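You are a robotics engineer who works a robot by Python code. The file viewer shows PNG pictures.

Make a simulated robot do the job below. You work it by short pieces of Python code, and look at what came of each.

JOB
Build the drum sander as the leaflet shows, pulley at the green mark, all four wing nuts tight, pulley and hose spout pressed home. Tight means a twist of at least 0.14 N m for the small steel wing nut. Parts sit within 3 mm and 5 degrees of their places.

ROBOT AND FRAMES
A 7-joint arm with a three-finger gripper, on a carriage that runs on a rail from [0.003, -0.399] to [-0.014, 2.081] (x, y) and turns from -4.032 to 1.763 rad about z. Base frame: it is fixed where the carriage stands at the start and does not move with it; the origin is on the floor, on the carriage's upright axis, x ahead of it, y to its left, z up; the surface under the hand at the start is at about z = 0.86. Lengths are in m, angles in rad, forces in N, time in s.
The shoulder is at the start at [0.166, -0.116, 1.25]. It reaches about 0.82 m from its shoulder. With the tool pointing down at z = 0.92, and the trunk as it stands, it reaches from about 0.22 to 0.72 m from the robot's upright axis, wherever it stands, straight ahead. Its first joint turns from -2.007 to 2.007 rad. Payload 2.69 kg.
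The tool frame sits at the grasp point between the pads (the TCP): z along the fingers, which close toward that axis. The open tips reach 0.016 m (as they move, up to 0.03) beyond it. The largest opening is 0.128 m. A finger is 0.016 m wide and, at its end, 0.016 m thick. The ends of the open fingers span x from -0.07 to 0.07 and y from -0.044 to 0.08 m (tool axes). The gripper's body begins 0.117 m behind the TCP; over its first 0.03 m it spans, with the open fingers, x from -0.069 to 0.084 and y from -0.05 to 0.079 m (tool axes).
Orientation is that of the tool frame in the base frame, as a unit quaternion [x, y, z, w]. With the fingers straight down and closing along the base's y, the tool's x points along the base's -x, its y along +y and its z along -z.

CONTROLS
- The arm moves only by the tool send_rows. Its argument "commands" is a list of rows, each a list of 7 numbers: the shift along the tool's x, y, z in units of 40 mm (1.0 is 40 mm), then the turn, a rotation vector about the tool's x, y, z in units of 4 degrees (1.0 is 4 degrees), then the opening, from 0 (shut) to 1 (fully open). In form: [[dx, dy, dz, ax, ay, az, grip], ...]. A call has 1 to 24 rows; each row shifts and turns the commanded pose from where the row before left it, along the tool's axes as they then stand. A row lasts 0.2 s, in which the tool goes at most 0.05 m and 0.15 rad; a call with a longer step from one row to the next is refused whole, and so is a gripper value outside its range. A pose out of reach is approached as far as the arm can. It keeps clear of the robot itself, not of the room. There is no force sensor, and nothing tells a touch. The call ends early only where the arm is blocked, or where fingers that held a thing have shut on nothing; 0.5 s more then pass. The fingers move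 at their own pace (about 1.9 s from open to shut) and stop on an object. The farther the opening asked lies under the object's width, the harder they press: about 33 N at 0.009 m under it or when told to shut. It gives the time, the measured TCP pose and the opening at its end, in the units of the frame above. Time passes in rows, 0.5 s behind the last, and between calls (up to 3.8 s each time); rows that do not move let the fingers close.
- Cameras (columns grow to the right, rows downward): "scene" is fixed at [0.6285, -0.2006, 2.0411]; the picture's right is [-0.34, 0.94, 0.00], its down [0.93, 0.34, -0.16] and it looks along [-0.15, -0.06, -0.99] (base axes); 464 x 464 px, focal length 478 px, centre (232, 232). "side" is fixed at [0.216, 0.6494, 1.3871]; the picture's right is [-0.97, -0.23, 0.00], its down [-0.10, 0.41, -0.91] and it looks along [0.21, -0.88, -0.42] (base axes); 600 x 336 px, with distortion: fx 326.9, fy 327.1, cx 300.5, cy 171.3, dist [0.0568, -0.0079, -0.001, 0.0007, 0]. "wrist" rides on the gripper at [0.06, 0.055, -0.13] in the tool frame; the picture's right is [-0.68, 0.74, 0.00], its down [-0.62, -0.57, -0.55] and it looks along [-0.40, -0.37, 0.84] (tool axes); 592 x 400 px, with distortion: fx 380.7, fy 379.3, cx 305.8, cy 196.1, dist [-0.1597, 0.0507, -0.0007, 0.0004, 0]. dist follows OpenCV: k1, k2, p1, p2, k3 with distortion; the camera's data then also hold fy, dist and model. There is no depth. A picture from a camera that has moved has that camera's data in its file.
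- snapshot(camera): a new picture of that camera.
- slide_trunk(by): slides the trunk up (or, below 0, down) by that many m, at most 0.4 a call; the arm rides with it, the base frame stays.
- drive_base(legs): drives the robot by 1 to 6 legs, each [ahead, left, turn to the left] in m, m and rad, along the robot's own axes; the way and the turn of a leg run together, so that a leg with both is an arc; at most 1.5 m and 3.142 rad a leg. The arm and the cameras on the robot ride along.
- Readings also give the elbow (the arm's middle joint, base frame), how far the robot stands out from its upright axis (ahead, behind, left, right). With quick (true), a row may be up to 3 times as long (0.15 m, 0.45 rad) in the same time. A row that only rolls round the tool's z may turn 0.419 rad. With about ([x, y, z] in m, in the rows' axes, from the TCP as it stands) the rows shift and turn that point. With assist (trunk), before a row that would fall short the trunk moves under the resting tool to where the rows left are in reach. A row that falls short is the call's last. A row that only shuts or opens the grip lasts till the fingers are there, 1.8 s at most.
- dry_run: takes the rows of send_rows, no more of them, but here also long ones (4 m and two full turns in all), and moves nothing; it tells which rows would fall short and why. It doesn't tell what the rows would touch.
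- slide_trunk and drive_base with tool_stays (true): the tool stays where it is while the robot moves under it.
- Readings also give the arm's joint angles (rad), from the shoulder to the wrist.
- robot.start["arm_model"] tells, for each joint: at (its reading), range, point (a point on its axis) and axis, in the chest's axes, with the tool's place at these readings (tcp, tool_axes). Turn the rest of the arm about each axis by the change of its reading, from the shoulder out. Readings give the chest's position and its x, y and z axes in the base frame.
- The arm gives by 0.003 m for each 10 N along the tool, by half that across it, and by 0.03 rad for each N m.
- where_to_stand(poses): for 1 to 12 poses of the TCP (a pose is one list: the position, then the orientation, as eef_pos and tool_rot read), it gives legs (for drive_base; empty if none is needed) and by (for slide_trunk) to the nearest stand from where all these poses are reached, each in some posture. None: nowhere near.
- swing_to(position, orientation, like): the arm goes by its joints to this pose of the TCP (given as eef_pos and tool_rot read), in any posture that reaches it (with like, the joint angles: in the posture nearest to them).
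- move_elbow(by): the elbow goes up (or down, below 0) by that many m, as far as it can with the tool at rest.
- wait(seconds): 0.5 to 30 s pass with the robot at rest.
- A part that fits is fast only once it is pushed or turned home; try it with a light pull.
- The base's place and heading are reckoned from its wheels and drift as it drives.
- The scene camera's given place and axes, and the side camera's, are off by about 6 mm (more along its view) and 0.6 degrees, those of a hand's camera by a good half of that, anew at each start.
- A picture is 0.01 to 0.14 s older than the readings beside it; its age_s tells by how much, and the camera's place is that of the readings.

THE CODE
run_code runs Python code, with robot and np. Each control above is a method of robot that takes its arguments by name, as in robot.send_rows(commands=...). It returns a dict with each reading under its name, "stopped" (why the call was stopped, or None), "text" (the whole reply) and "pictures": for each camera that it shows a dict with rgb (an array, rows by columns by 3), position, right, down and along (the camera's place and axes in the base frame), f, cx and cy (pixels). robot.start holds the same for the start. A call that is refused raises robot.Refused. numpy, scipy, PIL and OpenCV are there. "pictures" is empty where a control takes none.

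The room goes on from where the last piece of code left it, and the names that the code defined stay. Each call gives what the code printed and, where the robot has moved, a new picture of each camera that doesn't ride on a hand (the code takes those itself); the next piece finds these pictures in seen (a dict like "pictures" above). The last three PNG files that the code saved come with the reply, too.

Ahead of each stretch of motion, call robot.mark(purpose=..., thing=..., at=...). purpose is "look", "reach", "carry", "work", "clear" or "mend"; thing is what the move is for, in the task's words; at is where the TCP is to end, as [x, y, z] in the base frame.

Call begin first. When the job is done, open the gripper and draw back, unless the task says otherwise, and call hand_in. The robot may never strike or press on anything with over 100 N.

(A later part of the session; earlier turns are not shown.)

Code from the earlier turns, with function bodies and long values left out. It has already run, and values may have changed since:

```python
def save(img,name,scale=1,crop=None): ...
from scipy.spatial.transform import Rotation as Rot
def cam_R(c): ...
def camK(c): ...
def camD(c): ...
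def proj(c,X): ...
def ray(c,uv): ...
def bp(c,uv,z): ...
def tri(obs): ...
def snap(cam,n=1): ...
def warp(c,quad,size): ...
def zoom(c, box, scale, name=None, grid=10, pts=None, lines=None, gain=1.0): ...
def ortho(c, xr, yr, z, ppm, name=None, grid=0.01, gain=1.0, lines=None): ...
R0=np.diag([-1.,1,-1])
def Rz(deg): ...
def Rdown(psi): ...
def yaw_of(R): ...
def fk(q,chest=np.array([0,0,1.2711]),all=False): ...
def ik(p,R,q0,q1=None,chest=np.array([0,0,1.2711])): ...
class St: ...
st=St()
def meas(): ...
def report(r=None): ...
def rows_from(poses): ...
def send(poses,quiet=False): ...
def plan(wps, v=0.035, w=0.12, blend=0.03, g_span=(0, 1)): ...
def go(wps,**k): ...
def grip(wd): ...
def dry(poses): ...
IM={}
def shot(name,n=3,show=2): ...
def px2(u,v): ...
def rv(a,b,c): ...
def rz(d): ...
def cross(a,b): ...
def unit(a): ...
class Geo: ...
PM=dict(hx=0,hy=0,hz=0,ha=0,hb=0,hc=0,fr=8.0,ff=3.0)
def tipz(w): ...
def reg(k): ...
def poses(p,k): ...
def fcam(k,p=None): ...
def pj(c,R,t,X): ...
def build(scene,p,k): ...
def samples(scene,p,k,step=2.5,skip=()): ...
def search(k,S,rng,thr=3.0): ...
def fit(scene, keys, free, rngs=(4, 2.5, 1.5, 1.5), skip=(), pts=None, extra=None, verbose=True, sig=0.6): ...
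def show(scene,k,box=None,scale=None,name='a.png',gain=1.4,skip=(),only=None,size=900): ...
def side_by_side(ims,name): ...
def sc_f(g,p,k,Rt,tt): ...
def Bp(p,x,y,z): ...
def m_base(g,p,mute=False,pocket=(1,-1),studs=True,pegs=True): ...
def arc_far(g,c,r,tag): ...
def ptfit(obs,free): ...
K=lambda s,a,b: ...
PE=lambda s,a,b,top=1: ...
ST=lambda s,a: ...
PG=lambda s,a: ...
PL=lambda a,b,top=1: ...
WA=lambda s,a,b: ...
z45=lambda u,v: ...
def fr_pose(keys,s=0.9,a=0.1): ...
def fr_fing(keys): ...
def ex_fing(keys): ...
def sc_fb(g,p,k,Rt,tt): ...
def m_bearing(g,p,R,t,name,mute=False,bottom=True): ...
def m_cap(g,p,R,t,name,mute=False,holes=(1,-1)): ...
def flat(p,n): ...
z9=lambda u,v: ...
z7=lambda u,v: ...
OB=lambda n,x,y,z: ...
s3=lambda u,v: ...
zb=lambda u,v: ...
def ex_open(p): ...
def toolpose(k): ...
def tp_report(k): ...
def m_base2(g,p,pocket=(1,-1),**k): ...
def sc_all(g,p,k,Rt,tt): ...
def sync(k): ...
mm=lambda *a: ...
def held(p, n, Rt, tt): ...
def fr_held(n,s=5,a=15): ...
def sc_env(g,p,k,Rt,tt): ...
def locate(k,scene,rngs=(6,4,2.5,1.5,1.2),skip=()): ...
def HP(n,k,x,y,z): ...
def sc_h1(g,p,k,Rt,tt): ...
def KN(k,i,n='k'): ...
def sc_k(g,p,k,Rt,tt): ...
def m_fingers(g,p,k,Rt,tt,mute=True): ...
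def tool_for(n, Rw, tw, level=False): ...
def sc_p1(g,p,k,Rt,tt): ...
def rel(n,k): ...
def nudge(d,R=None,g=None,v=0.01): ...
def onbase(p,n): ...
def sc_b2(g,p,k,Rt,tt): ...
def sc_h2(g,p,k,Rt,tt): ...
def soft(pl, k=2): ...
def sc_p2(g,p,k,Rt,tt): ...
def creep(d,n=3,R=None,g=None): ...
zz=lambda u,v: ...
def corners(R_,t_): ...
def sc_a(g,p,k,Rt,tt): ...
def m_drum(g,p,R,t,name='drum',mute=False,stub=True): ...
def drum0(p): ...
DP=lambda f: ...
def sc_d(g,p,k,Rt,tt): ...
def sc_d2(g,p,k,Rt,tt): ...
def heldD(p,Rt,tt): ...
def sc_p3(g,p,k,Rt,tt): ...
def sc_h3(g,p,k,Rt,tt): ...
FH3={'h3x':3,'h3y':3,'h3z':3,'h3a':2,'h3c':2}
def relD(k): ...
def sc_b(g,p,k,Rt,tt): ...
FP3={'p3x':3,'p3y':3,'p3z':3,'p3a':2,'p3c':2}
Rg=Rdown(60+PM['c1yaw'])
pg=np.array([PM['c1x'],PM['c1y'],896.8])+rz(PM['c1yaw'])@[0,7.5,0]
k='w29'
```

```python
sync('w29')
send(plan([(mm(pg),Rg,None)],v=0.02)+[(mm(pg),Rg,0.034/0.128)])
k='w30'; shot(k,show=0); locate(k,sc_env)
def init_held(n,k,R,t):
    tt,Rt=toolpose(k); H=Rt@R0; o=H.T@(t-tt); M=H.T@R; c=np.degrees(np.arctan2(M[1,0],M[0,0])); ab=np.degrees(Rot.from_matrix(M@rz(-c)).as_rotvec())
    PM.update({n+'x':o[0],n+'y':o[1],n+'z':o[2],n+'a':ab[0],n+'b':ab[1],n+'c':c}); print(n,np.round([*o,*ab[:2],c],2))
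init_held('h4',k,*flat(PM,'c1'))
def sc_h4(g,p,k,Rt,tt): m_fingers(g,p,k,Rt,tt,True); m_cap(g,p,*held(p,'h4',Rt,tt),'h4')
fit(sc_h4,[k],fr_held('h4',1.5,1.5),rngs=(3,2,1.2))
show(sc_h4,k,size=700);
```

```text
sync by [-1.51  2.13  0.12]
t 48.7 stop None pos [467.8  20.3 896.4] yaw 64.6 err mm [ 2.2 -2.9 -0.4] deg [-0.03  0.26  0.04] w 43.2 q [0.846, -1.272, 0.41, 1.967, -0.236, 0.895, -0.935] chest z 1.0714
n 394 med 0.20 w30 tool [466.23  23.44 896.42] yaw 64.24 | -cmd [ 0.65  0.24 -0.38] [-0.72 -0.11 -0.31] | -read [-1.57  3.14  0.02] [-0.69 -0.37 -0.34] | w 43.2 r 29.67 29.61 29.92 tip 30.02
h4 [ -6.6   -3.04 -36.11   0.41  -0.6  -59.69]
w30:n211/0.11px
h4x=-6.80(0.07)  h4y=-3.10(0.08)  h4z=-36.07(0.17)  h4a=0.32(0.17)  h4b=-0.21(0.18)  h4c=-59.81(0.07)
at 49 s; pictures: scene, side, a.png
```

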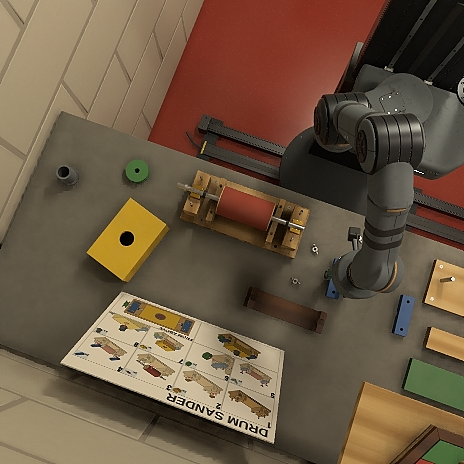

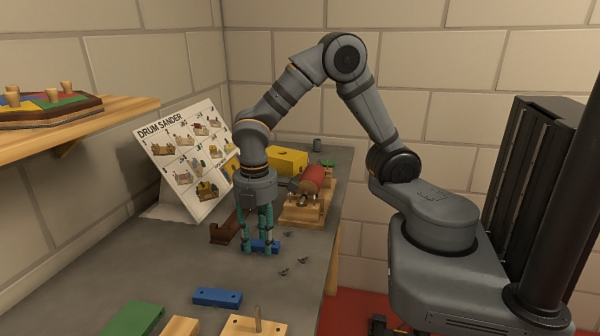

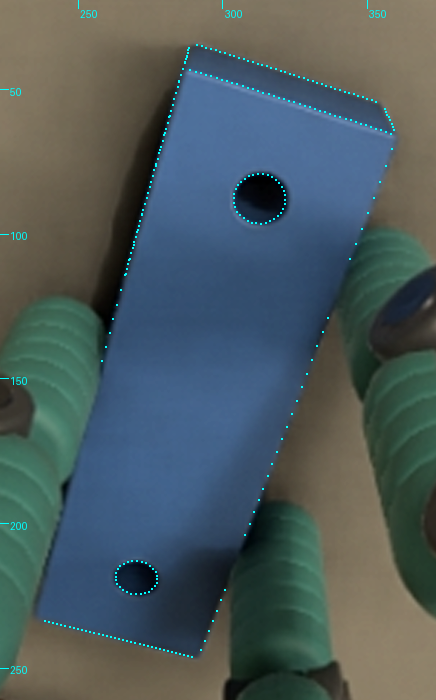

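```python
st.cp=st.cp+mm(1.0,-0.4,-0.3); st.off=np.zeros(3)
def sync(k):
    tt,Rt=toolpose(k); d=tt-st.cp*1000; st.off=st.off+d; st.cp=tt/1000; print('sync by',np.round(d,2),'total',np.round(st.off,2))
def unsync(): st.cp=st.cp-st.off/1000; st.off=np.zeros(3)
pt,Rt_=tool_for('h4',rz(PM['Byaw']),Bp(PM,0,-125,PM['Sh']+7),level=True); print(pt)
robot.mark(purpose='carry',thing='first blue cap',at=list(mm(pt-[0,0,30])))
send(soft(plan([(mm(460,10,1022),None,None),(mm(pt[0],pt[1],1027),Rt_,None),(mm(pt),Rt_,None)],v=0.04,blend=0.04)))
k='w31'; shot(k)
def sc_p4(g,p,k,Rt,tt): sc_b(g,p,k,Rt,tt); m_cap(g,p,*held(p,'h4',Rt,tt),'h4')
def relC(n,k,s):
    tt,Rt=toolpose(k); R,t=held(PM,n,Rt,tt); Rb=rz(PM['Byaw'])
    for x in (-34,34): print('hole',x,np.round(Rb.T@(R@[x,0,0]+t-Bp(PM,x,s*125,PM['Sh'])),2),end='; ')
    print('rot',np.round(np.degrees(Rot.from_matrix(Rb.T@R).as_rotvec()),2))
locate(k,sc_p4,skip=('h4.',)); fit(sc_h4,[k],fr_held('h4',.5,.5),rngs=(2,1.2)); relC('h4',k,-1)
```

```text
[ 393.22396608 -367.93146498 1000.31352457]
t 52.7 stop None pos [ 392.6 -366.6 1000.9] yaw 60.4 err mm [-0.6  1.3  0.6] deg [-0.4  -0.23  0.21] w 43.2 q [1.347, -0.724, 0.361, 1.557, -0.417, 1.443, -2.091] chest z 1.0713
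n 505 med 0.23 w31 tool [ 392.22 -367.1  1000.92] yaw 60.37 | -cmd [-1.01  0.83  0.6 ] [-0.44 -0.18  0.17] | -read [-0.38 -0.5   0.02] [-0.04  0.05 -0.04] | w 43.2 r 29.66 29.61 29.81 tip 29.99
w31:n208/0.14px
h4x=-6.87(0.07)  h4y=-3.09(0.07)  h4z=-35.99(0.16)  h4a=0.29(0.16)  h4b=-0.03(0.18)  h4c=-59.84(0.07)
hole -34 [-0.91  0.42  7.78]; hole 34 [-0.91  0.59  7.71]; rot [-0.26  0.06  0.14]
at 53 s; pictures: scene, side, w_w31.png
```

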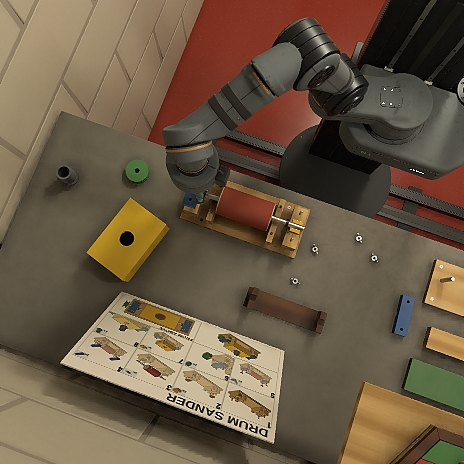

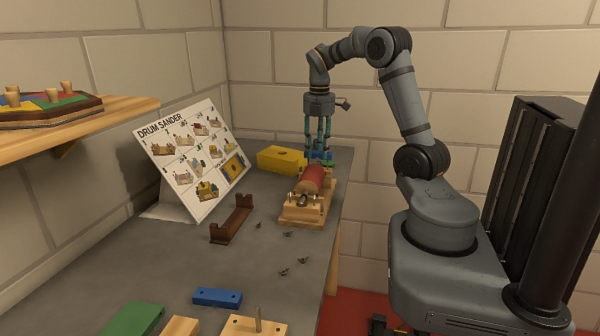

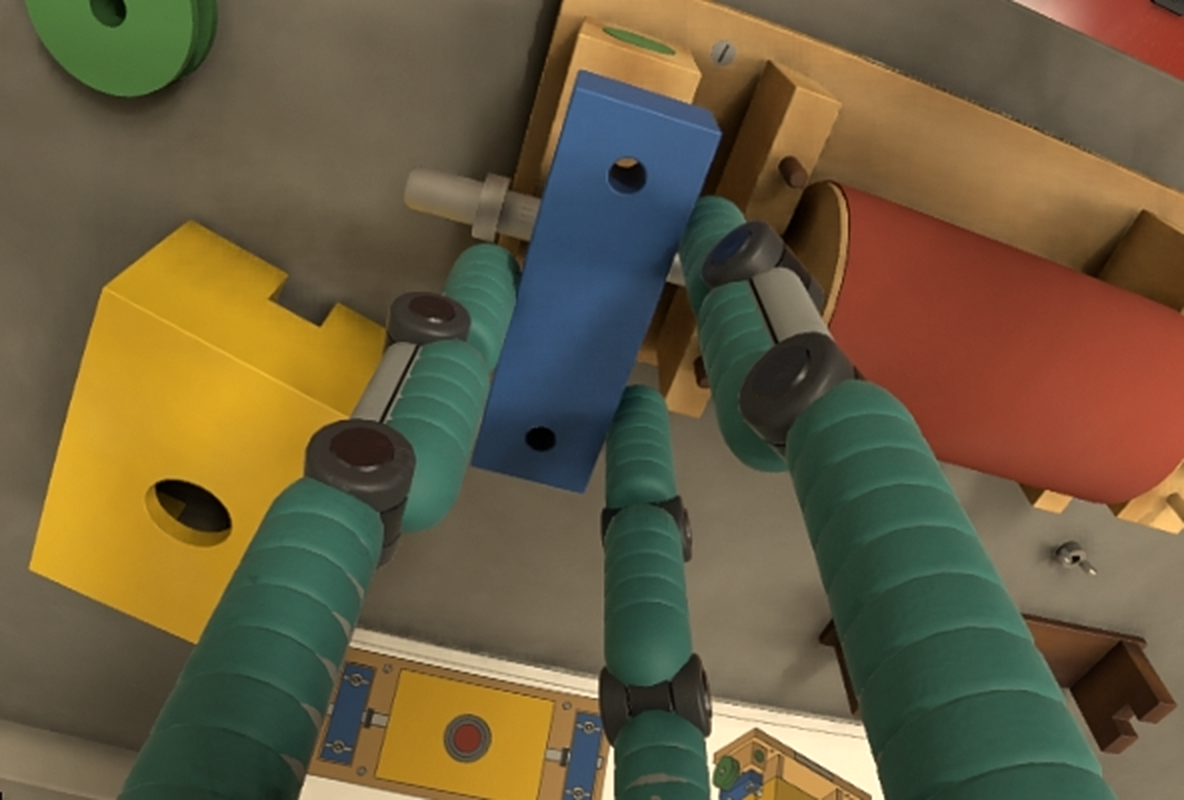

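```python
creep([0.8,-0.45,-6.0],n=3)
k='w32'; shot(k,show=0); locate(k,sc_p4,skip=('h4.',)); relC('h4',k,-1)
show(sc_p4,k,(190,0,520,260),3,'a.png',gain=1.3);
```

```text
t 53.6 stop None pos [ 393.8 -368.6  994.5] yaw 60.4 err mm [-0.2 -0.2  0.2] deg [-0.4  -0.23  0.21] w 43.2 q [1.349, -0.726, 0.372, 1.564, -0.408, 1.421, -2.082] chest z 1.0713
n 476 med 0.23 w32 tool [ 393.89 -368.43  994.73] yaw 60.39 | -cmd [-0.13 -0.05  0.42] [-0.29 -0.04  0.19] | -read [0.09 0.17 0.23] [ 0.1   0.19 -0.03] | w 43.2 r 29.65 29.64 29.82 tip 30.03
hole -34 [ 0.67 -0.84  1.66]; hole 34 [ 0.67 -0.65  1.43]; rot [-0.12  0.2   0.16]
at 54 s; pictures: scene, side, a.png
```

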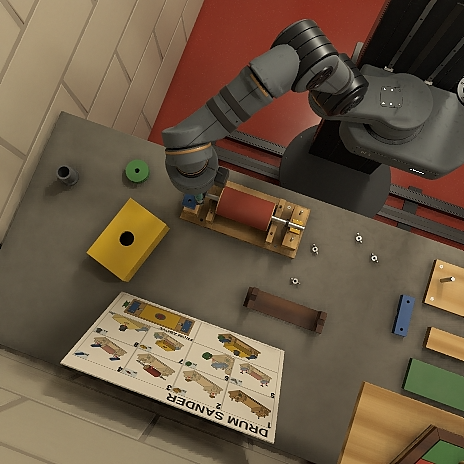

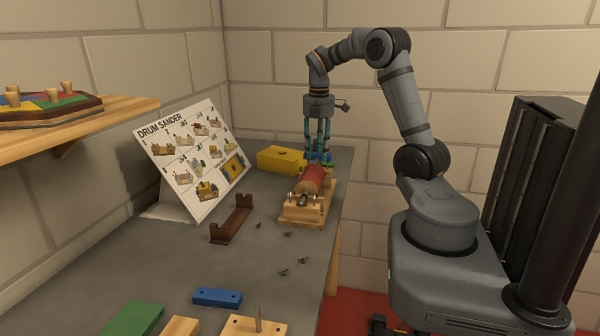

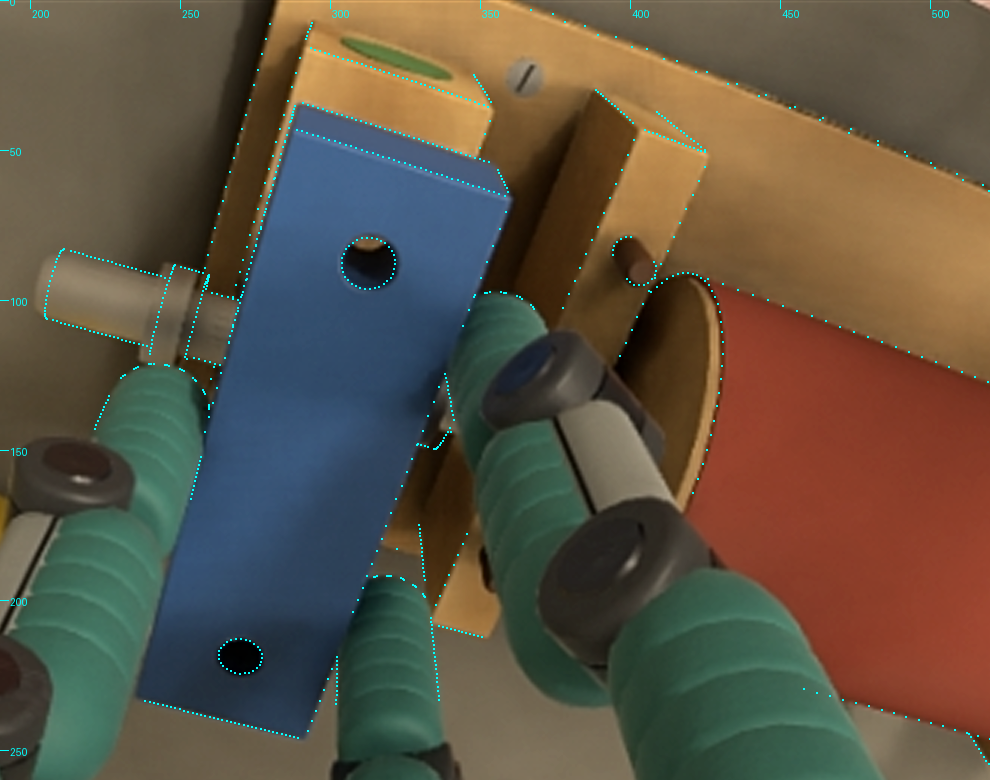

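```python
for k in ('w31','w32'): locate(k,sc_p4,skip=('h4.','drum.')); relC('h4',k,-1)
fit(sc_p4,['w31','w32'],{'p3y':2,'dS':2,'dE2':2,'dL':1},rngs=(4,2,1.2))
creep([-0.45,0.5,-0.4],n=1)
k='w33'; shot(k,show=0); locate(k,sc_p4,skip=('h4.','drum.')); relC('h4',k,-1)
```

```text
n 336 med 0.20 w31 tool [ 392.35 -367.25 1000.85] yaw 60.34 | -cmd [-0.87  0.68  0.53] [-0.36 -0.08  0.14] | -read [-0.25 -0.65 -0.05] [ 0.04  0.15 -0.07] | w 43.2 r 29.66 29.61 29.81 tip 29.99
hole -34 [-0.84  0.34  7.76]; hole 34 [-0.84  0.47  7.57]; rot [-0.18  0.16  0.11]
n 317 med 0.18 w32 tool [ 393.98 -368.51  994.9 ] yaw 60.34 | -cmd [-0.04 -0.13  0.58] [-0.27  0.06  0.13] | -read [0.18 0.09 0.4 ] [ 0.12  0.29 -0.08] | w 43.2 r 29.65 29.64 29.82 tip 30.03
hole -34 [ 0.69 -0.87  1.88]; hole 34 [ 0.69 -0.74  1.53]; rot [-0.1   0.3   0.11]
w31:n751/0.19px w32:n728/0.18px
p3y=-1.02(0.07)  dS=151.13(0.08)  dE2=173.90(0.12)  dL=62.56(0.08)
t 53.9 stop None pos [ 393.9 -368.6  994.5] yaw 60.4 err mm [ 0.3 -0.7  0.6] deg [-0.4  -0.23  0.21] w 43.2 q [1.349, -0.726, 0.372, 1.564, -0.408, 1.419, -2.082] chest z 1.0713
n 316 med 0.18 w33 tool [ 394.   -368.37  994.94] yaw 60.35 | -cmd [ 0.43 -0.49  1.03] [-0.3   0.02  0.15] | -read [0.1  0.23 0.44] [ 0.1   0.25 -0.06] | w 43.2 r 29.65 29.61 29.81 tip 30.01
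hole -34 [ 0.74 -0.76  1.91]; hole 34 [ 0.74 -0.62  1.6 ]; rot [-0.12  0.26  0.12]
at 54 s; pictures: scene, side
```

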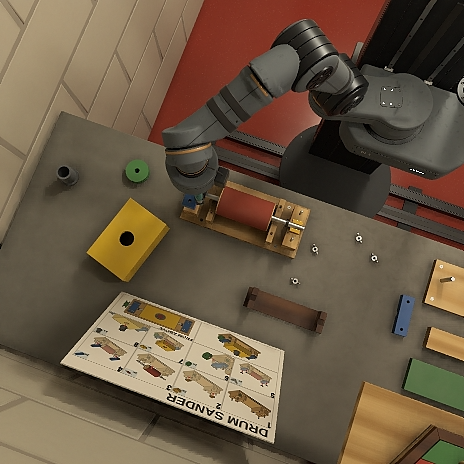

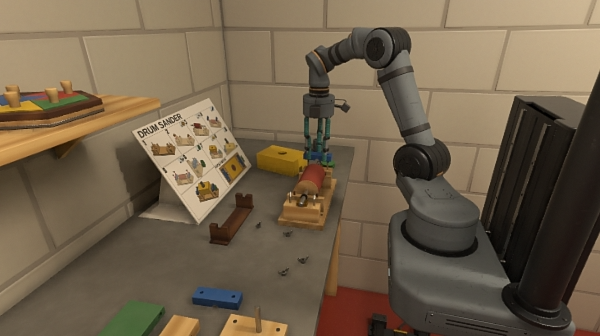

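```python
PM['dL']=64.0
p0=st.cp.copy()
send([(p0+mm(-0.3,0.3,-0.3),st.cR,st.g),(p0+mm(-0.3,0.3,-1.0),st.cR,st.g),(p0+mm(-0.3,0.3,-2.2),st.cR,st.g),(p0+mm(-0.3,0.3,-3.2),st.cR,st.g)])
k='w34'; shot(k,show=0); locate(k,sc_p4,skip=('h4.','drum.')); fit(sc_h4,[k],fr_held('h4',.5,1),rngs=(2,1.2)); relC('h4',k,-1)
```

```text
t 55.1 stop None pos [ 393.7 -368.6  990.4] yaw 60.3 err mm [ 0.4 -1.  -0.3] deg [-0.24 -0.27  0.06] w 43.2 q [1.353, -0.731, 0.375, 1.581, -0.4, 1.396, -2.072] chest z 1.0713
n 309 med 0.22 w34 tool [ 393.23 -367.81  990.17] yaw 60.29 | -cmd [-0.05 -0.22 -0.54] [-0.26 -0.06  0.09] | -read [-0.47  0.79 -0.23] [-0.02  0.22  0.03] | w 43.2 r 29.64 29.59 29.85 tip 29.94
w34:n210/0.13px
h4x=-6.87(0.07)  h4y=-3.08(0.07)  h4z=-35.96(0.16)  h4a=0.30(0.17)  h4b=-0.01(0.18)  h4c=-59.84(0.07)
hole -34 [-0.01 -0.12 -2.88]; hole 34 [-0.01 -0.05 -3.12]; rot [-0.1   0.2   0.07]
at 55 s; pictures: scene, side
```

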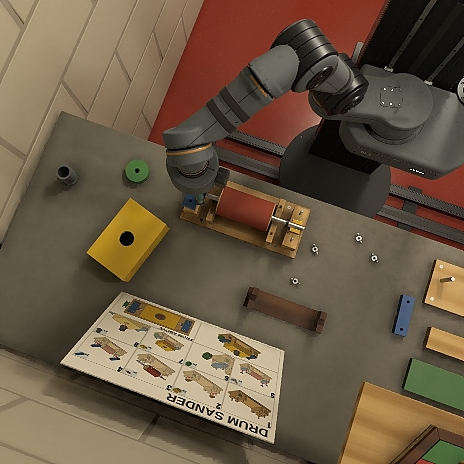

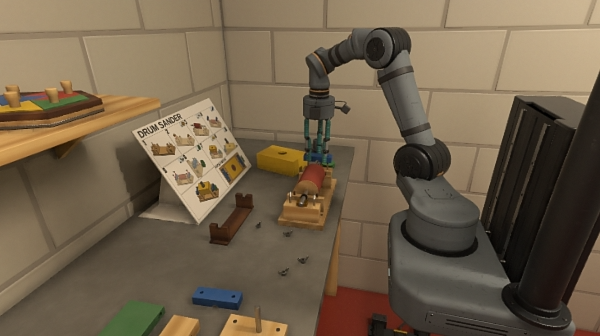

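```python
creep([0,0,-17.5],n=4)
k='w35'; shot(k,show=0); locate(k,sc_p4,skip=('h4.','drum.')); fit(sc_h4,[k],fr_held('h4',.5,1),rngs=(2,1.2)); relC('h4',k,-1)
tt,Rt=toolpose(k); zc=held(PM,'h4',Rt,tt)[1][2]-PM['zt']; print(zc)
if zc<78:
    robot.mark(purpose='clear',thing='first blue cap',at=[0.393,-0.368,1.02])
    grip(0.056); k='w36'; shot(k)
    PM.update(p4x=0,p4y=-125,p4z=73,p4a=0,p4b=0,p4c=0)
    def sc_c(g,p,k,Rt,tt): sc_b(g,p,k,Rt,tt); m_cap(g,p,*onbase(p,'p4'),'p4')
    locate(k,sc_c,skip=('p4.','drum.')); fit(sc_c,[k],fr_held('p4',2,2),rngs=(4,3,2,1.2))
```

```text
t 56.2 stop None pos [ 394.6 -369.4  973. ] yaw 60.4 err mm [ 1.3 -1.8 -0.2] deg [-0.35 -0.07  0.15] w 43.2 q [1.361, -0.744, 0.396, 1.623, -0.372, 1.318, -2.04] chest z 1.0713
n 303 med 0.16 w35 tool [ 393.78 -367.79  973.04] yaw 60.38 | -cmd [ 0.5  -0.21 -0.17] [-0.22  0.03  0.18] | -read [-0.82  1.61  0.04] [0.14 0.11 0.02] | w 43.2 r 29.63 29.67 29.86 tip 29.98
w35:n210/0.16px
h4x=-6.79(0.07)  h4y=-3.07(0.07)  h4z=-36.09(0.16)  h4a=0.30(0.17)  h4b=-0.02(0.19)  h4c=-59.87(0.08)
hole -34 [  0.54  -0.05 -20.09]; hole 34 [  0.53   0.1  -20.43]; rot [-0.05  0.29  0.12]
76.5819454666298
t 57.0 stop None pos [ 394.5 -369.4  973.3] yaw 60.4 err mm [ 1.2 -1.8  0.1] deg [-0.35 -0.07  0.15] w 55.8 q [1.361, -0.744, 0.394, 1.623, -0.372, 1.319, -2.04] chest z 1.0713
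n 365 med 0.18 w36 tool [ 393.68 -367.7   973.43] yaw 60.39 | -cmd [ 0.41 -0.12  0.22] [-0.26 -0.01  0.18] | -read [-0.82  1.7   0.13] [0.1  0.06 0.03] | w 55.8 r 36.06 36.12 36.14 tip 29.84
w36:n791/0.19px
p4x=-0.18(0.08)  p4y=-124.87(0.04)  p4z=73.07(0.18)  p4a=-0.08(0.18)  p4b=0.52(0.15)  p4c=0.22(0.05)
at 57 s; pictures: scene, side, w_w36.png
```

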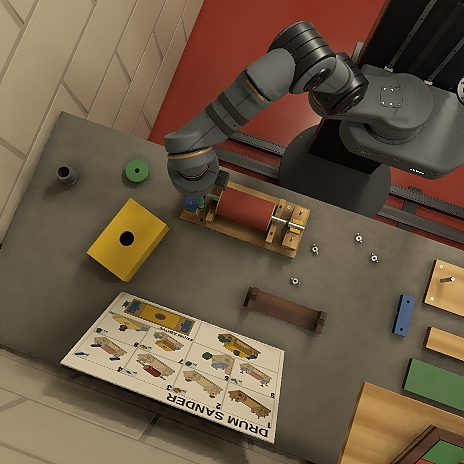

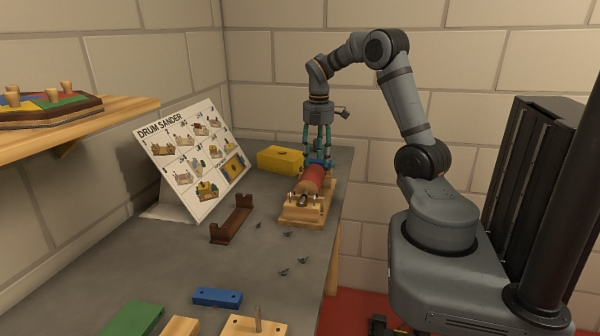

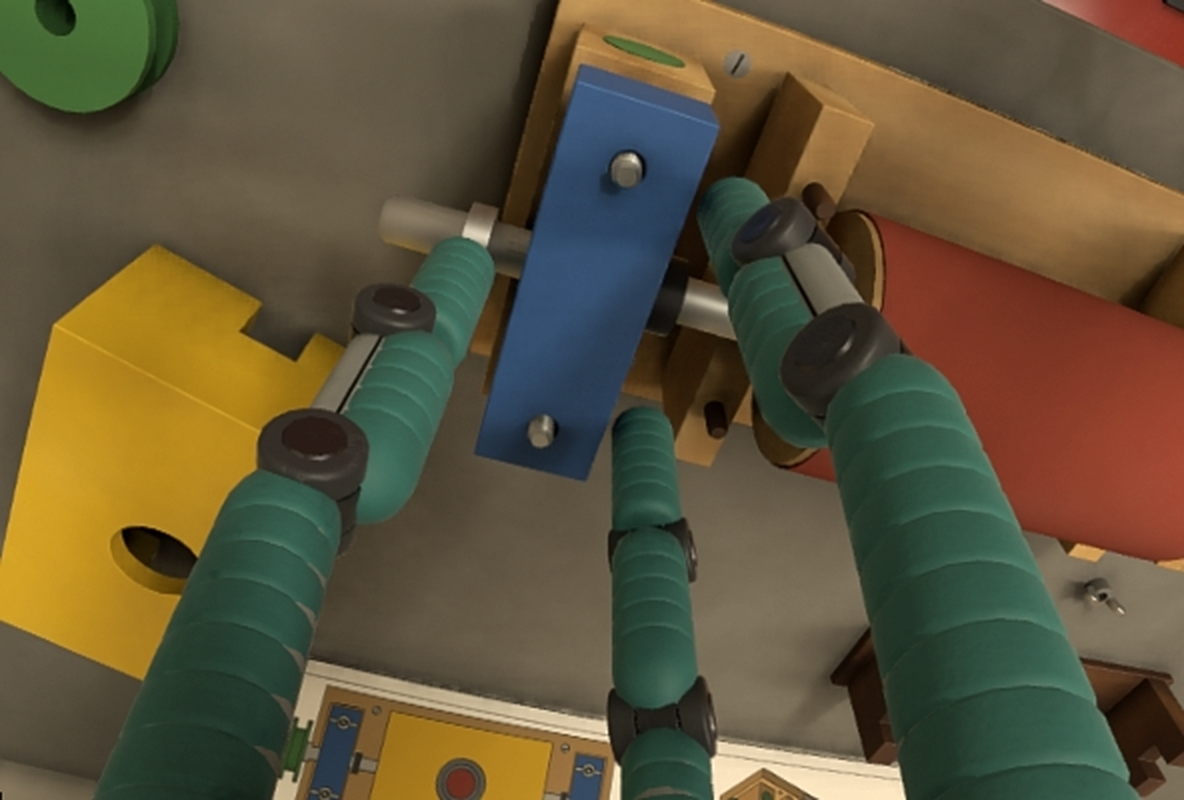

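```python
Rg=Rdown(PM['c2yaw']); pg=np.array([PM['c2x'],PM['c2y'],896.8])+rz(PM['c2yaw'])@[0,-7.5,0]
robot.mark(purpose='reach',thing='second blue cap',at=list(mm(pg)))
send(soft(plan([(st.cp+mm(0,0,62),None,None),(mm(pg[0]-2,pg[1]-10,1015),Rg,0.060),(mm(pg[0],pg[1],922),Rg,0.060)],v=0.042,blend=0.03),1))
def sc_env(g,p,k,Rt,tt):
    m_fingers(g,p,k,Rt,tt,False); m_base(g,p); m_drum(g,p,*onbase(p,'p3'),mute=True); m_cap(g,p,*flat(p,'c2'),'c2')
k='w37'; shot(k,show=0); locate(k,sc_env)
show(sc_env,k,(0,0,592,400),1.6,'a.png',gain=1.3);
```

```text
t 61.4 stop None pos [493.2 184.2 920.1] yaw 3.7 err mm [-1.7 -2.3 -1.9] deg [-0.24  0.22  0.1 ] w 59.4 q [0.426, -1.133, 0.518, 1.656, -0.311, 1.14, 0.335] chest z 1.0719
n 294 med 0.14 w37 tool [493.89 185.64 920.59] yaw 3.72 | -cmd [-1.   -0.89 -1.41] [-0.21  0.22  0.15] | -read [0.69 1.44 0.49] [0.03 0.   0.05] | w 59.4 r 37.56 37.66 37.61 tip 29.61
at 61 s; pictures: scene, side, a.png
```

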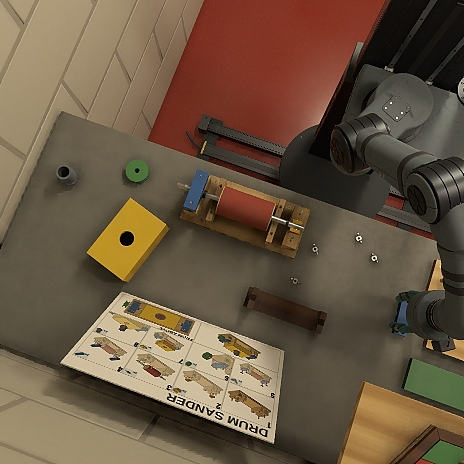

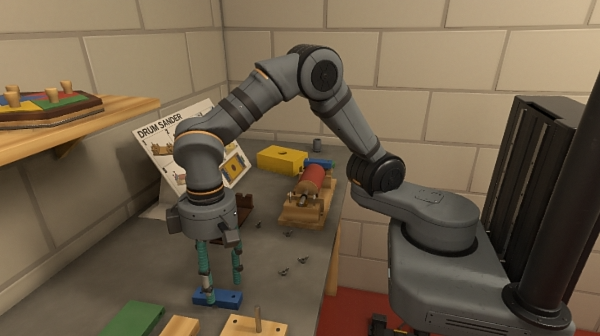

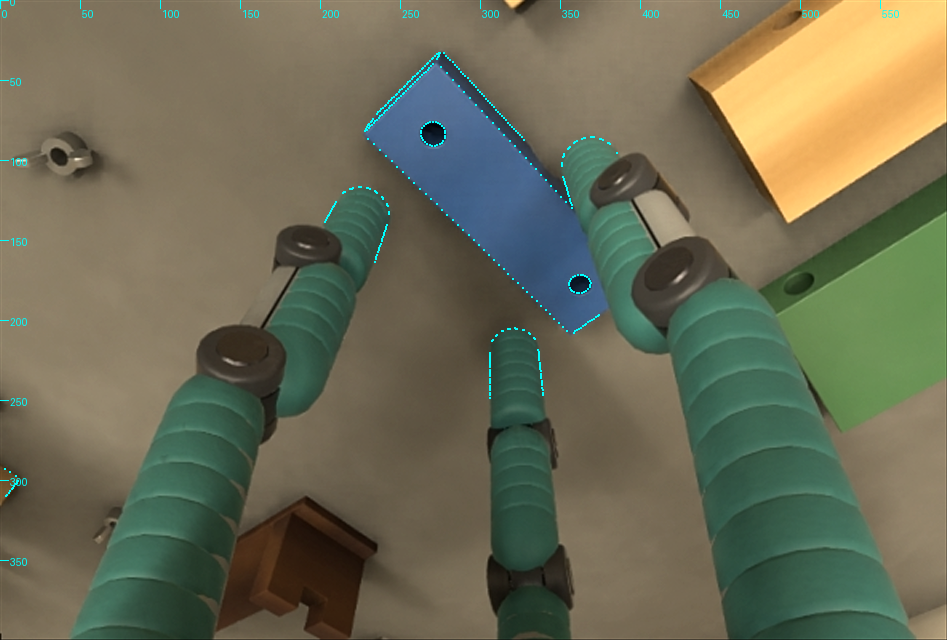

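```python
pg2=pg+[0.3,0.5,0.3]
send(plan([(mm(pg2),Rg,None)],v=0.02)+[(mm(pg2),Rg,0.034/0.128)])
k='w38'; shot(k,show=0); locate(k,sc_env)
init_held('h5',k,*flat(PM,'c2'))
def sc_h5(g,p,k,Rt,tt): m_fingers(g,p,k,Rt,tt,True); m_cap(g,p,*held(p,'h5',Rt,tt),'h5')
fit(sc_h5,[k],fr_held('h5',1.5,1.5),rngs=(3,2,1.2))
assert 41<st.last['gripper_width']*1000<46
pt,Rt_=tool_for('h5',rz(PM['Byaw']),Bp(PM,0,125,PM['Sh']+7),level=True); print(pt)
robot.mark(purpose='carry',thing='second blue cap',at=list(mm(pt-[0,0,30])))
send(soft(plan([(mm(488,170,1000),None,None),(mm(pt[0],pt[1],1025),Rt_,None),(mm(pt),Rt_,None)],v=0.04,blend=0.04)))
k='w39'; shot(k,show=0)
def sc_p5(g,p,k,Rt,tt): sc_c(g,p,k,Rt,tt); m_cap(g,p,*held(p,'h5',Rt,tt),'h5')
locate(k,sc_p5,skip=('h5.','drum.')); fit(sc_h5,['w38',k],fr_held('h5',.5,.5),rngs=(2,1.2)); relC('h5',k,1)
show(sc_p5,k,(0,0,592,400),2,'a.png',gain=1.3);
```

```text
t 63.2 stop None pos [494.9 185.6 894.6] yaw 3.7 err mm [-0.3 -1.4 -2.5] deg [ 0.   -0.11  0.1 ] w 44.6 q [0.442, -1.157, 0.565, 1.688, -0.281, 1.037, 0.375] chest z 1.0719
n 234 med 0.16 w38 tool [494.08 186.62 895.15] yaw 3.56 | -cmd [-1.11 -0.41 -1.95] [-0.   -0.14 -0.01] | -read [-0.82  1.02  0.55] [-0.01 -0.03 -0.11] | w 44.6 r 29.81 29.83 29.86 tip 29.70
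h5 [ 7.200e-01  7.370e+00 -3.475e+01  1.000e-02  1.400e-01  1.000e-02]
w38:n169/0.09px
h5x=0.66(0.06)  h5y=7.37(0.12)  h5z=-34.92(0.34)  h5a=0.31(0.21)  h5b=0.38(0.18)  h5c=-0.06(0.11)
[ 390.23940648 -132.75139012  999.15791534]
t 66.5 stop None pos [ 390.8 -135.5  998.3] yaw 0.3 err mm [ 0.6 -2.7 -0.9] deg [-0.23 -0.   -0.11] w 44.6 q [1.002, -0.991, -0.035, 2.105, -0.351, 1.262, -0.367] chest z 1.0719
n 545 med 0.23 w39 tool [ 390.99 -133.92  999.65] yaw 0.34 | -cmd [ 0.76 -1.17  0.49] [-0.13  0.09 -0.11] | -read [0.19 1.58 1.35] [0.09 0.09 0.  ] | w 44.6 r 29.74 29.69 29.85 tip 29.73
w38:n170/0.10px w39:n168/0.09px
h5x=0.65(0.04)  h5y=7.37(0.08)  h5z=-34.88(0.22)  h5a=0.25(0.15)  h5b=0.38(0.12)  h5c=-0.08(0.07)
hole -34 [ 0.69 -1.18  7.79]; hole 34 [ 0.69 -1.33  7.22]; rot [ 0.11  0.48 -0.12]
at 67 s; pictures: scene, side, a.png
```

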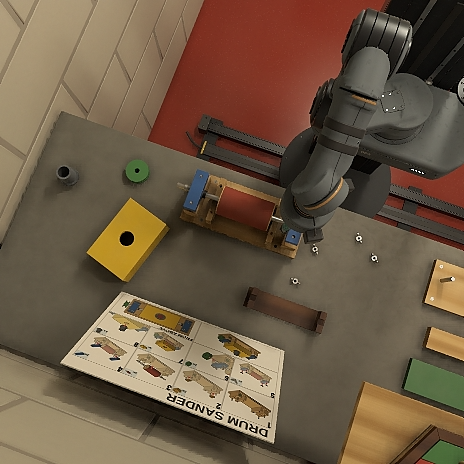

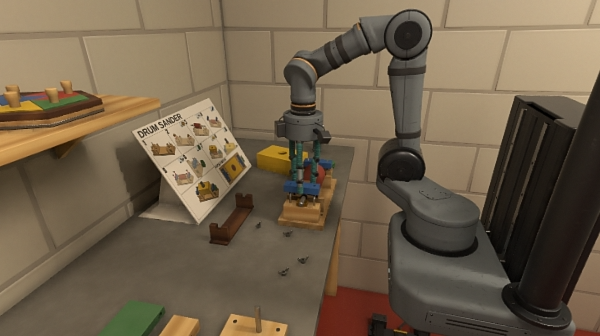

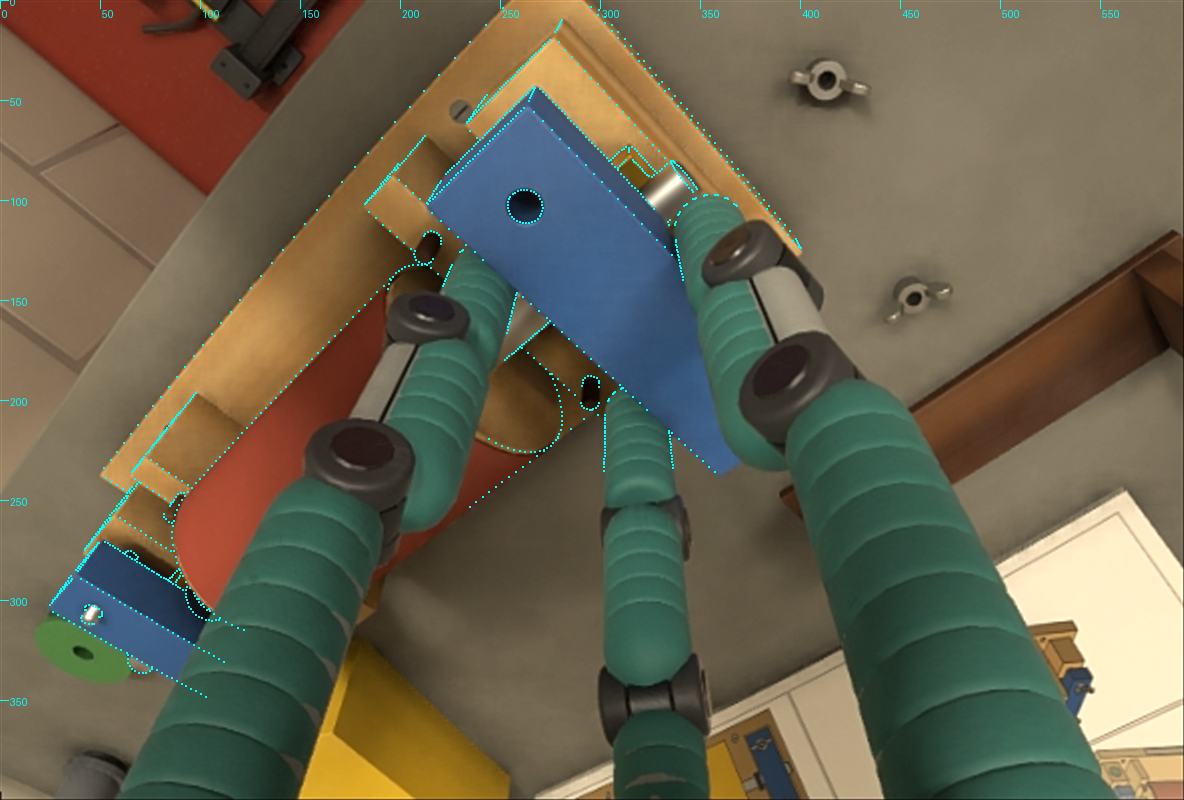

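```python
creep([-0.4,0.65,-5.3],n=3)
k='w40'; shot(k,show=0); locate(k,sc_p5,skip=('h5.','drum.')); relC('h5',k,1)
```

```text
t 67.4 stop None pos [ 389.9 -133.9  993. ] yaw 0.3 err mm [ 0.1 -1.8 -0.9] deg [-0.23 -0.   -0.11] w 44.6 q [1.0, -0.995, -0.035, 2.128, -0.342, 1.232, -0.351] chest z 1.0719
n 549 med 0.24 w40 tool [ 389.52 -132.45  994.22] yaw 0.31 | -cmd [-0.32 -0.35  0.37] [-0.14  0.09 -0.14] | -read [-0.38  1.45  1.22] [ 0.09  0.09 -0.04] | w 44.6 r 29.74 29.65 29.87 tip 29.82
hole -34 [-0.77  0.32  2.36]; hole 34 [-0.78  0.13  1.79]; rot [ 0.1   0.48 -0.16]
at 67 s; pictures: scene, side
```

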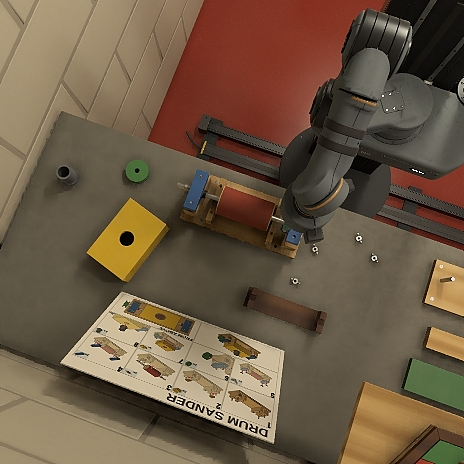

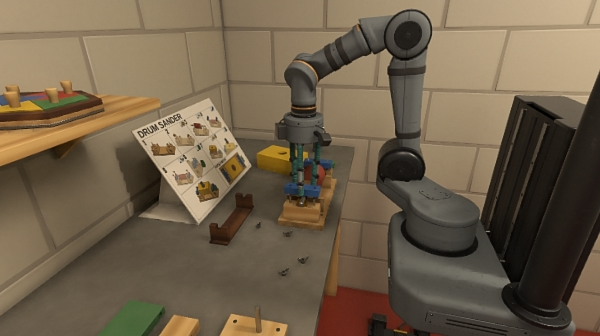

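```python
p0=st.cp.copy()
send([(p0+mm(.7,-.15,-0.5),st.cR,st.g),(p0+mm(.7,-.15,-1.4),st.cR,st.g),(p0+mm(.7,-.15,-2.8),st.cR,st.g),(p0+mm(.6,-.15,-4.2),st.cR,st.g)])
k='w41'; shot(k,show=0); locate(k,sc_p5,skip=('h5.','drum.')); fit(sc_h5,[k],fr_held('h5',.5,1),rngs=(2,1.2)); relC('h5',k,1)
```

```text
t 68.7 stop None pos [ 390.6 -133.   989.2] yaw 0.2 err mm [ 0.2 -0.7 -0.5] deg [-0.11 -0.   -0.22] w 44.6 q [1.0, -0.995, -0.026, 2.14, -0.332, 1.206, -0.34] chest z 1.0719
n 551 med 0.22 w41 tool [ 390.37 -132.11  989.32] yaw 0.26 | -cmd [-0.07  0.14 -0.34] [-0.11  0.02 -0.19] | -read [-0.23  0.89  0.12] [0.01 0.02 0.04] | w 44.6 r 29.70 29.60 29.83 tip 29.86
w41:n166/0.08px
h5x=0.65(0.06)  h5y=7.35(0.11)  h5z=-34.92(0.29)  h5a=0.15(0.21)  h5b=0.40(0.18)  h5c=-0.10(0.10)
hole -34 [ 0.12  0.69 -2.61]; hole 34 [ 0.12  0.42 -3.11]; rot [ 0.04  0.42 -0.22]
at 69 s; pictures: scene, side
```

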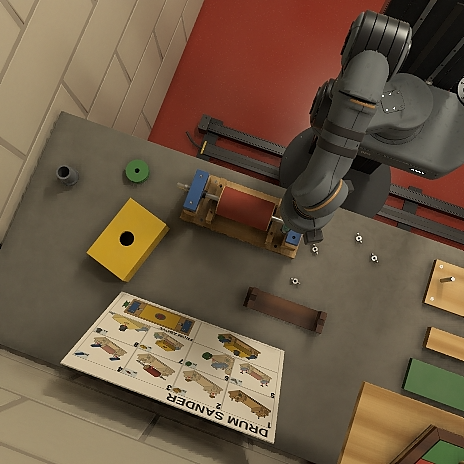

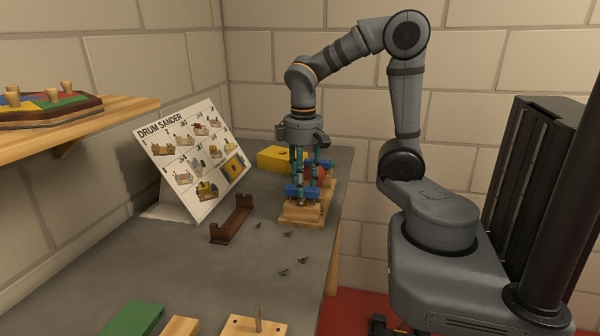

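```python
creep([-0.1,-0.4,-19.8],n=4)
k='w42'; shot(k,show=0); locate(k,sc_p5,skip=('h5.','drum.')); fit(sc_h5,[k],fr_held('h5',.5,1),rngs=(2,1.2)); relC('h5',k,1)
tt,Rt=toolpose(k); zc=held(PM,'h5',Rt,tt)[1][2]-PM['zt']; print(zc)
if zc<76.5:
    robot.mark(purpose='clear',thing='second blue cap',at=[0.39,-0.132,1.01])
    grip(0.056); k='w43'; shot(k,show=0)
    PM.update(p5x=0,p5y=125,p5z=73,p5a=0,p5b=0,p5c=0)
    def sc_e(g,p,k,Rt,tt): sc_c(g,p,k,Rt,tt); m_cap(g,p,*onbase(p,'p5'),'p5')
    locate(k,sc_e,skip=('p5.','drum.')); fit(sc_e,[k],fr_held('p5',2,2),rngs=(4,3,2,1.2))
# close views of the wing nuts
NUT0={'n1':(415,-60),'n2':(508,-80),'n3':(353,34),'n4':(387,86)}
def crop_at(k,X,half=24,size=380,gain=1.5):
    c=fcam(k); u=proj(c,np.array(X,float)); h=half*c['f']/((np.array(X)-c['position'])@c['along']); 
    return zoom(IM[k],(int(u[0]-h),int(u[1]-h),int(u[0]+h),int(u[1]+h)),size/(2*h),gain=gain,grid=20)
side_by_side([crop_at(k,(*NUT0[n],868)) for k,n in (('w5','n1'),('w5','n2'),('w29','n2'),('w29','n4'))],'a.png')
side_by_side([crop_at(k,(*NUT0[n],868)) for k,n in (('w30','n2'),('w30','n4'),('w38','n4'),('w43','n2'))],'b.png')
```

```text
t 69.8 stop None pos [ 390.5 -134.9  968.9] yaw 0.3 err mm [ 0.2 -2.2 -1. ] deg [-0.11 -0.   -0.11] w 44.6 q [1.002, -0.995, 0.009, 2.194, -0.298, 1.1, -0.309] chest z 1.0719
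n 562 med 0.24 w42 tool [ 390.42 -132.86  969.43] yaw 0.28 | -cmd [ 0.08 -0.21 -0.43] [-0.14  0.05 -0.17] | -read [-0.08  2.04  0.53] [-0.03  0.05 -0.06] | w 44.6 r 29.68 29.60 29.84 tip 29.97
w42:n168/0.09px
h5x=0.65(0.06)  h5y=7.43(0.11)  h5z=-34.78(0.29)  h5a=0.19(0.21)  h5b=0.44(0.18)  h5c=-0.05(0.10)
hole -34 [  0.16  -0.05 -22.33]; hole 34 [  0.15  -0.23 -22.9 ]; rot [ 0.05  0.48 -0.16]
74.22864545304333
t 70.6 stop None pos [ 390.7 -134.7  968.8] yaw 0.3 err mm [ 0.4 -2.  -1.1] deg [-0.23 -0.   -0.11] w 56.2 q [1.054, -1.065, 0.03, 2.164, -0.302, 1.112, -0.297] chest z 1.0696
n 547 med 0.26 w43 tool [ 390.7  -132.66  969.36] yaw 0.32 | -cmd [ 0.36 -0.01 -0.5 ] [-0.12  0.13 -0.13] | -read [-0.    2.04  0.56] [ 0.11  0.13 -0.02] | w 56.2 r 36.11 36.12 36.22 tip 29.69
w43:n908/0.23px
p5x=0.14(0.06)  p5y=124.98(0.08)  p5z=73.10(0.18)  p5a=0.19(0.20)  p5b=0.31(0.16)  p5c=-0.09(0.08)
at 71 s; pictures: scene, side, a.png, b.png
```

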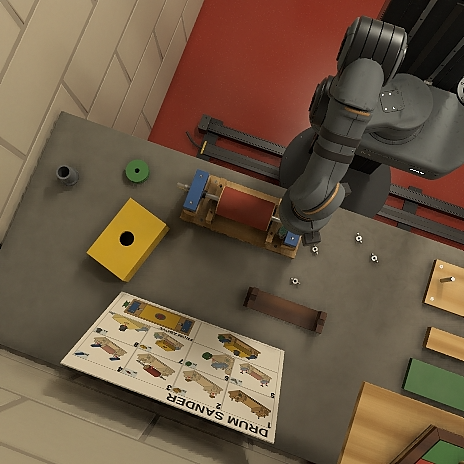

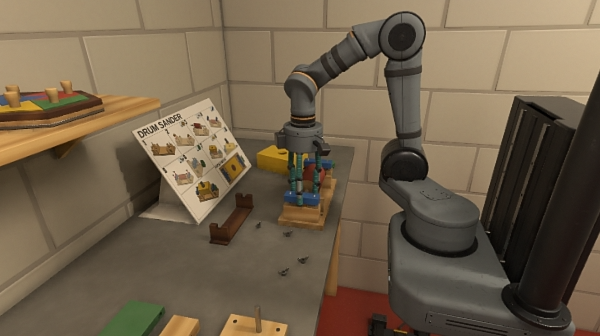

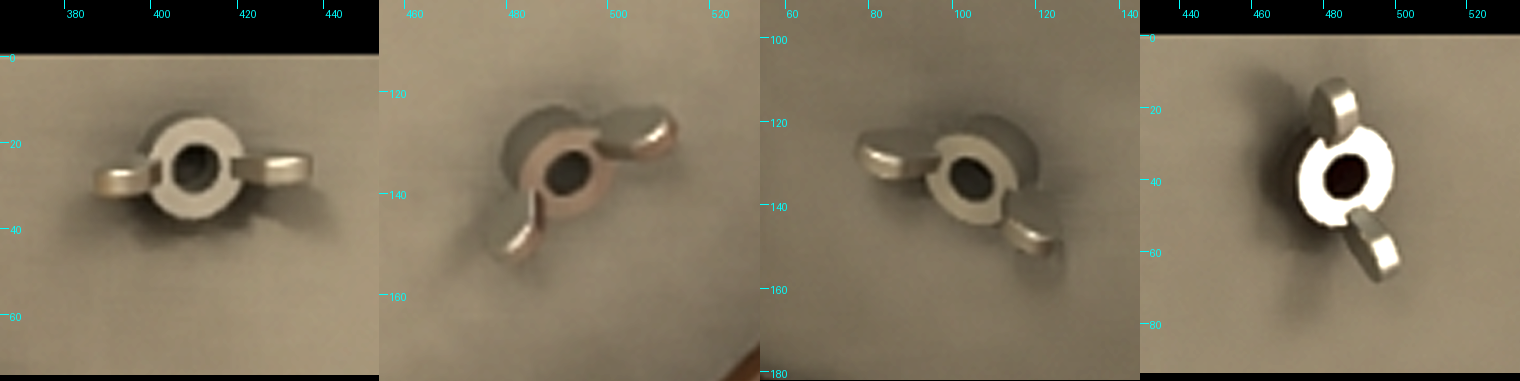

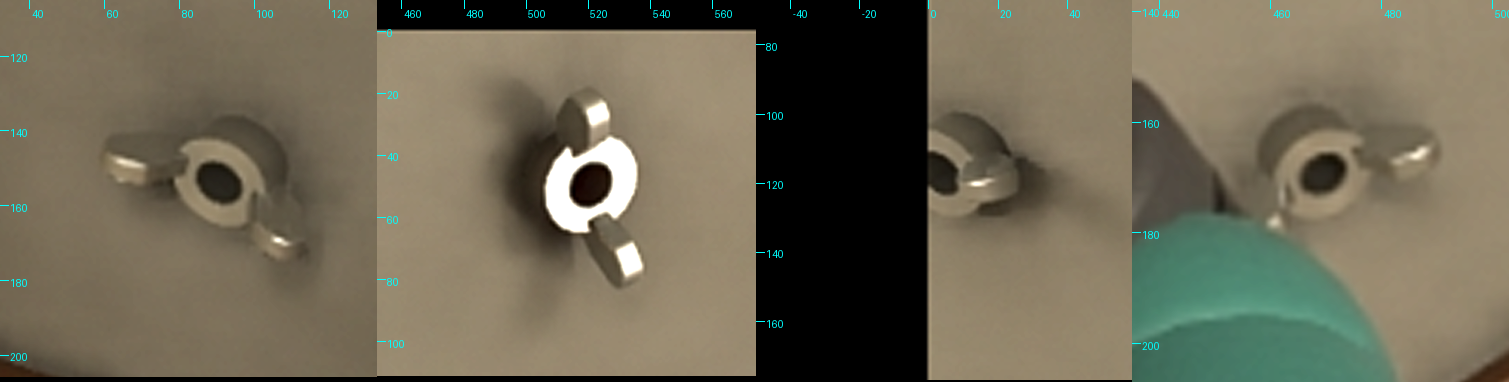

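```python
PM.update(nR=6.2,nR0=6.2,nh=7,nr=2.9,nt=1.6,nwx=9.7,nwz=12.8,nwr=3.5,nlow=3)
for n,(x,y) in NUT0.items(): PM.update({n+'x':x,n+'y':y})
PM.update(n1yaw=39,n2yaw=80,n3yaw=41,n4yaw=38)
def wing_outline(p):
    return [(4.5,p['nh'])]+[(p['nwx']+p['nwr']*np.cos(a),p['nwz']+p['nwr']*np.sin(a)) for a in np.radians([160,115,70,25,-25])]+[(p['nR'],p['nlow'])]
def m_nut(g,p,R,t,name,mute=False,hole=True,foot=True):
    g.frame(R,t,name,mute); h=p['nh']
    g.circ((0,0,h),p['nR'],'hubtop'); g.sil((0,0,0),(0,0,h),(p['nR']+p['nR0'])/2,'hub'); g.ocyl((0,0,0),(0,0,h),min(p['nR'],p['nR0']))
    if foot: g.circ((0,0,0),p['nR0'],'foot')
    if hole: g.circ((0,0,h),p['nr'],'hole')
    o=wing_outline(p)
    for s in (1,-1):
        for e in (1,-1): g.poly([(s*x,e*p['nt'],z) for x,z in o],'wing',closed=False)
        g.ocyl((s*p['nwx'],-p['nt'],p['nwz']),(s*p['nwx'],p['nt'],p['nwz']),p['nwr']*.9); g.ocyl((s*7.5,-p['nt'],8.3),(s*7.5,p['nt'],8.3),2.3)
def sc_n(g,p,k,Rt,tt):
    m_fingers(g,p,k,Rt,tt,True)
    for n in NUT0: m_nut(g,p,*flat(p,n),n)
HT=lambda n:(lambda p:np.array([p[n+'x'],p[n+'y'],p['zt']+p['nh']]))
ptfit([('w5',HT('n1'),(410.3,26)),('w2',HT('n1'),zb(716,932)),('w5',HT('n2'),(492.3,136)),('w29',HT('n2'),(104.7,134)),('w30',HT('n2'),(90.7,153.7)),('w29',HT('n4'),(486.3,39)),('w37',HT('n4'),(36.5,97.5)),('w3',HT('n3'),px2(789,6)),('w4',HT('n3'),px2(810,2)),('S',HT('n3'),s3(1077,714)),('D',HT('n3'),z7(858,910))],{**{n+q:5 for n in NUT0 for q in 'xy'},'nh':3})
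kk=['w2','w3','w4','w5','w8','w10','w29','w30','w37','w39','w43','S','D']
fit(sc_n,kk,{**{n+q:2 for n in NUT0 for q in 'xy'},**{n+'yaw':5 for n in NUT0},**{q:1 for q in 'nR nR0 nh nr nt nwx nwz nwr nlow'.split()}},rngs=(2.5,2,1.5,1.2))
def show_at(scene,k,X,half=22,size=380,gain=1.5,skip=()):
    c=fcam(k); u=proj(c,np.array(X,float)); h=half*c['f']/((np.array(X)-c['position'])@c['along'])
    return show(scene,k,(int(u[0]-h),int(u[1]-h),int(u[0]+h),int(u[1]+h)),size/(2*h),None,gain=gain,skip=skip)
side_by_side([show_at(sc_n,k,(*NUT0[n],868),18) for k,n in (('w5','n1'),('w5','n2'),('w30','n2'),('w30','n4'))],'a.png')
side_by_side([show_at(sc_n,k,(*NUT0[n],868),18) for k,n in (('w37','n4'),('w3','n1'),('D','n3'),('D','n4'))],'b.png')
```

```text
[0.1 0.1 0.6 0.4 2.5 0.2 0.3 0.7 0.6 0.7 1.1]
n1x=414.3  n1y=-57.7  n2x=506.0  n2y=-77.9  n3x=351.7  n3y=35.5  n4x=385.0  n4y=87.2  nh=6.8
w2:n108/0.13px w3:n71/0.21px w4:n26/0.17px w5:n151/0.15px w8:n158/0.14px w10:n118/0.15px w29:n159/0.24px w30:n150/0.53px w37:n99/0.32px w39:n119/0.18px w43:n132/0.20px S:n121/0.29px D:n114/0.22px
n1x=414.22(0.04)  n1y=-57.75(0.03)  n2x=505.77(0.05)  n2y=-78.27(0.04)  n3x=351.03(0.07)  n3y=36.21(0.06)  n4x=385.08(0.05)  n4y=87.13(0.05)  n1yaw=39.24(0.23)  n2yaw=79.99(0.31)  n3yaw=39.25(0.44)  n4yaw=37.97(0.37)  nR=6.49(0.02)  nR0=6.52(0.04)  nh=6.87(0.07)  nr=3.13(0.03)  nt=1.20(0.03)  nwx=10.54(0.08)  nwz=10.91(0.14)  nwr=4.02(0.09)  nlow=1.47(0.26)
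at 71 s; pictures: a.png, b.png
```

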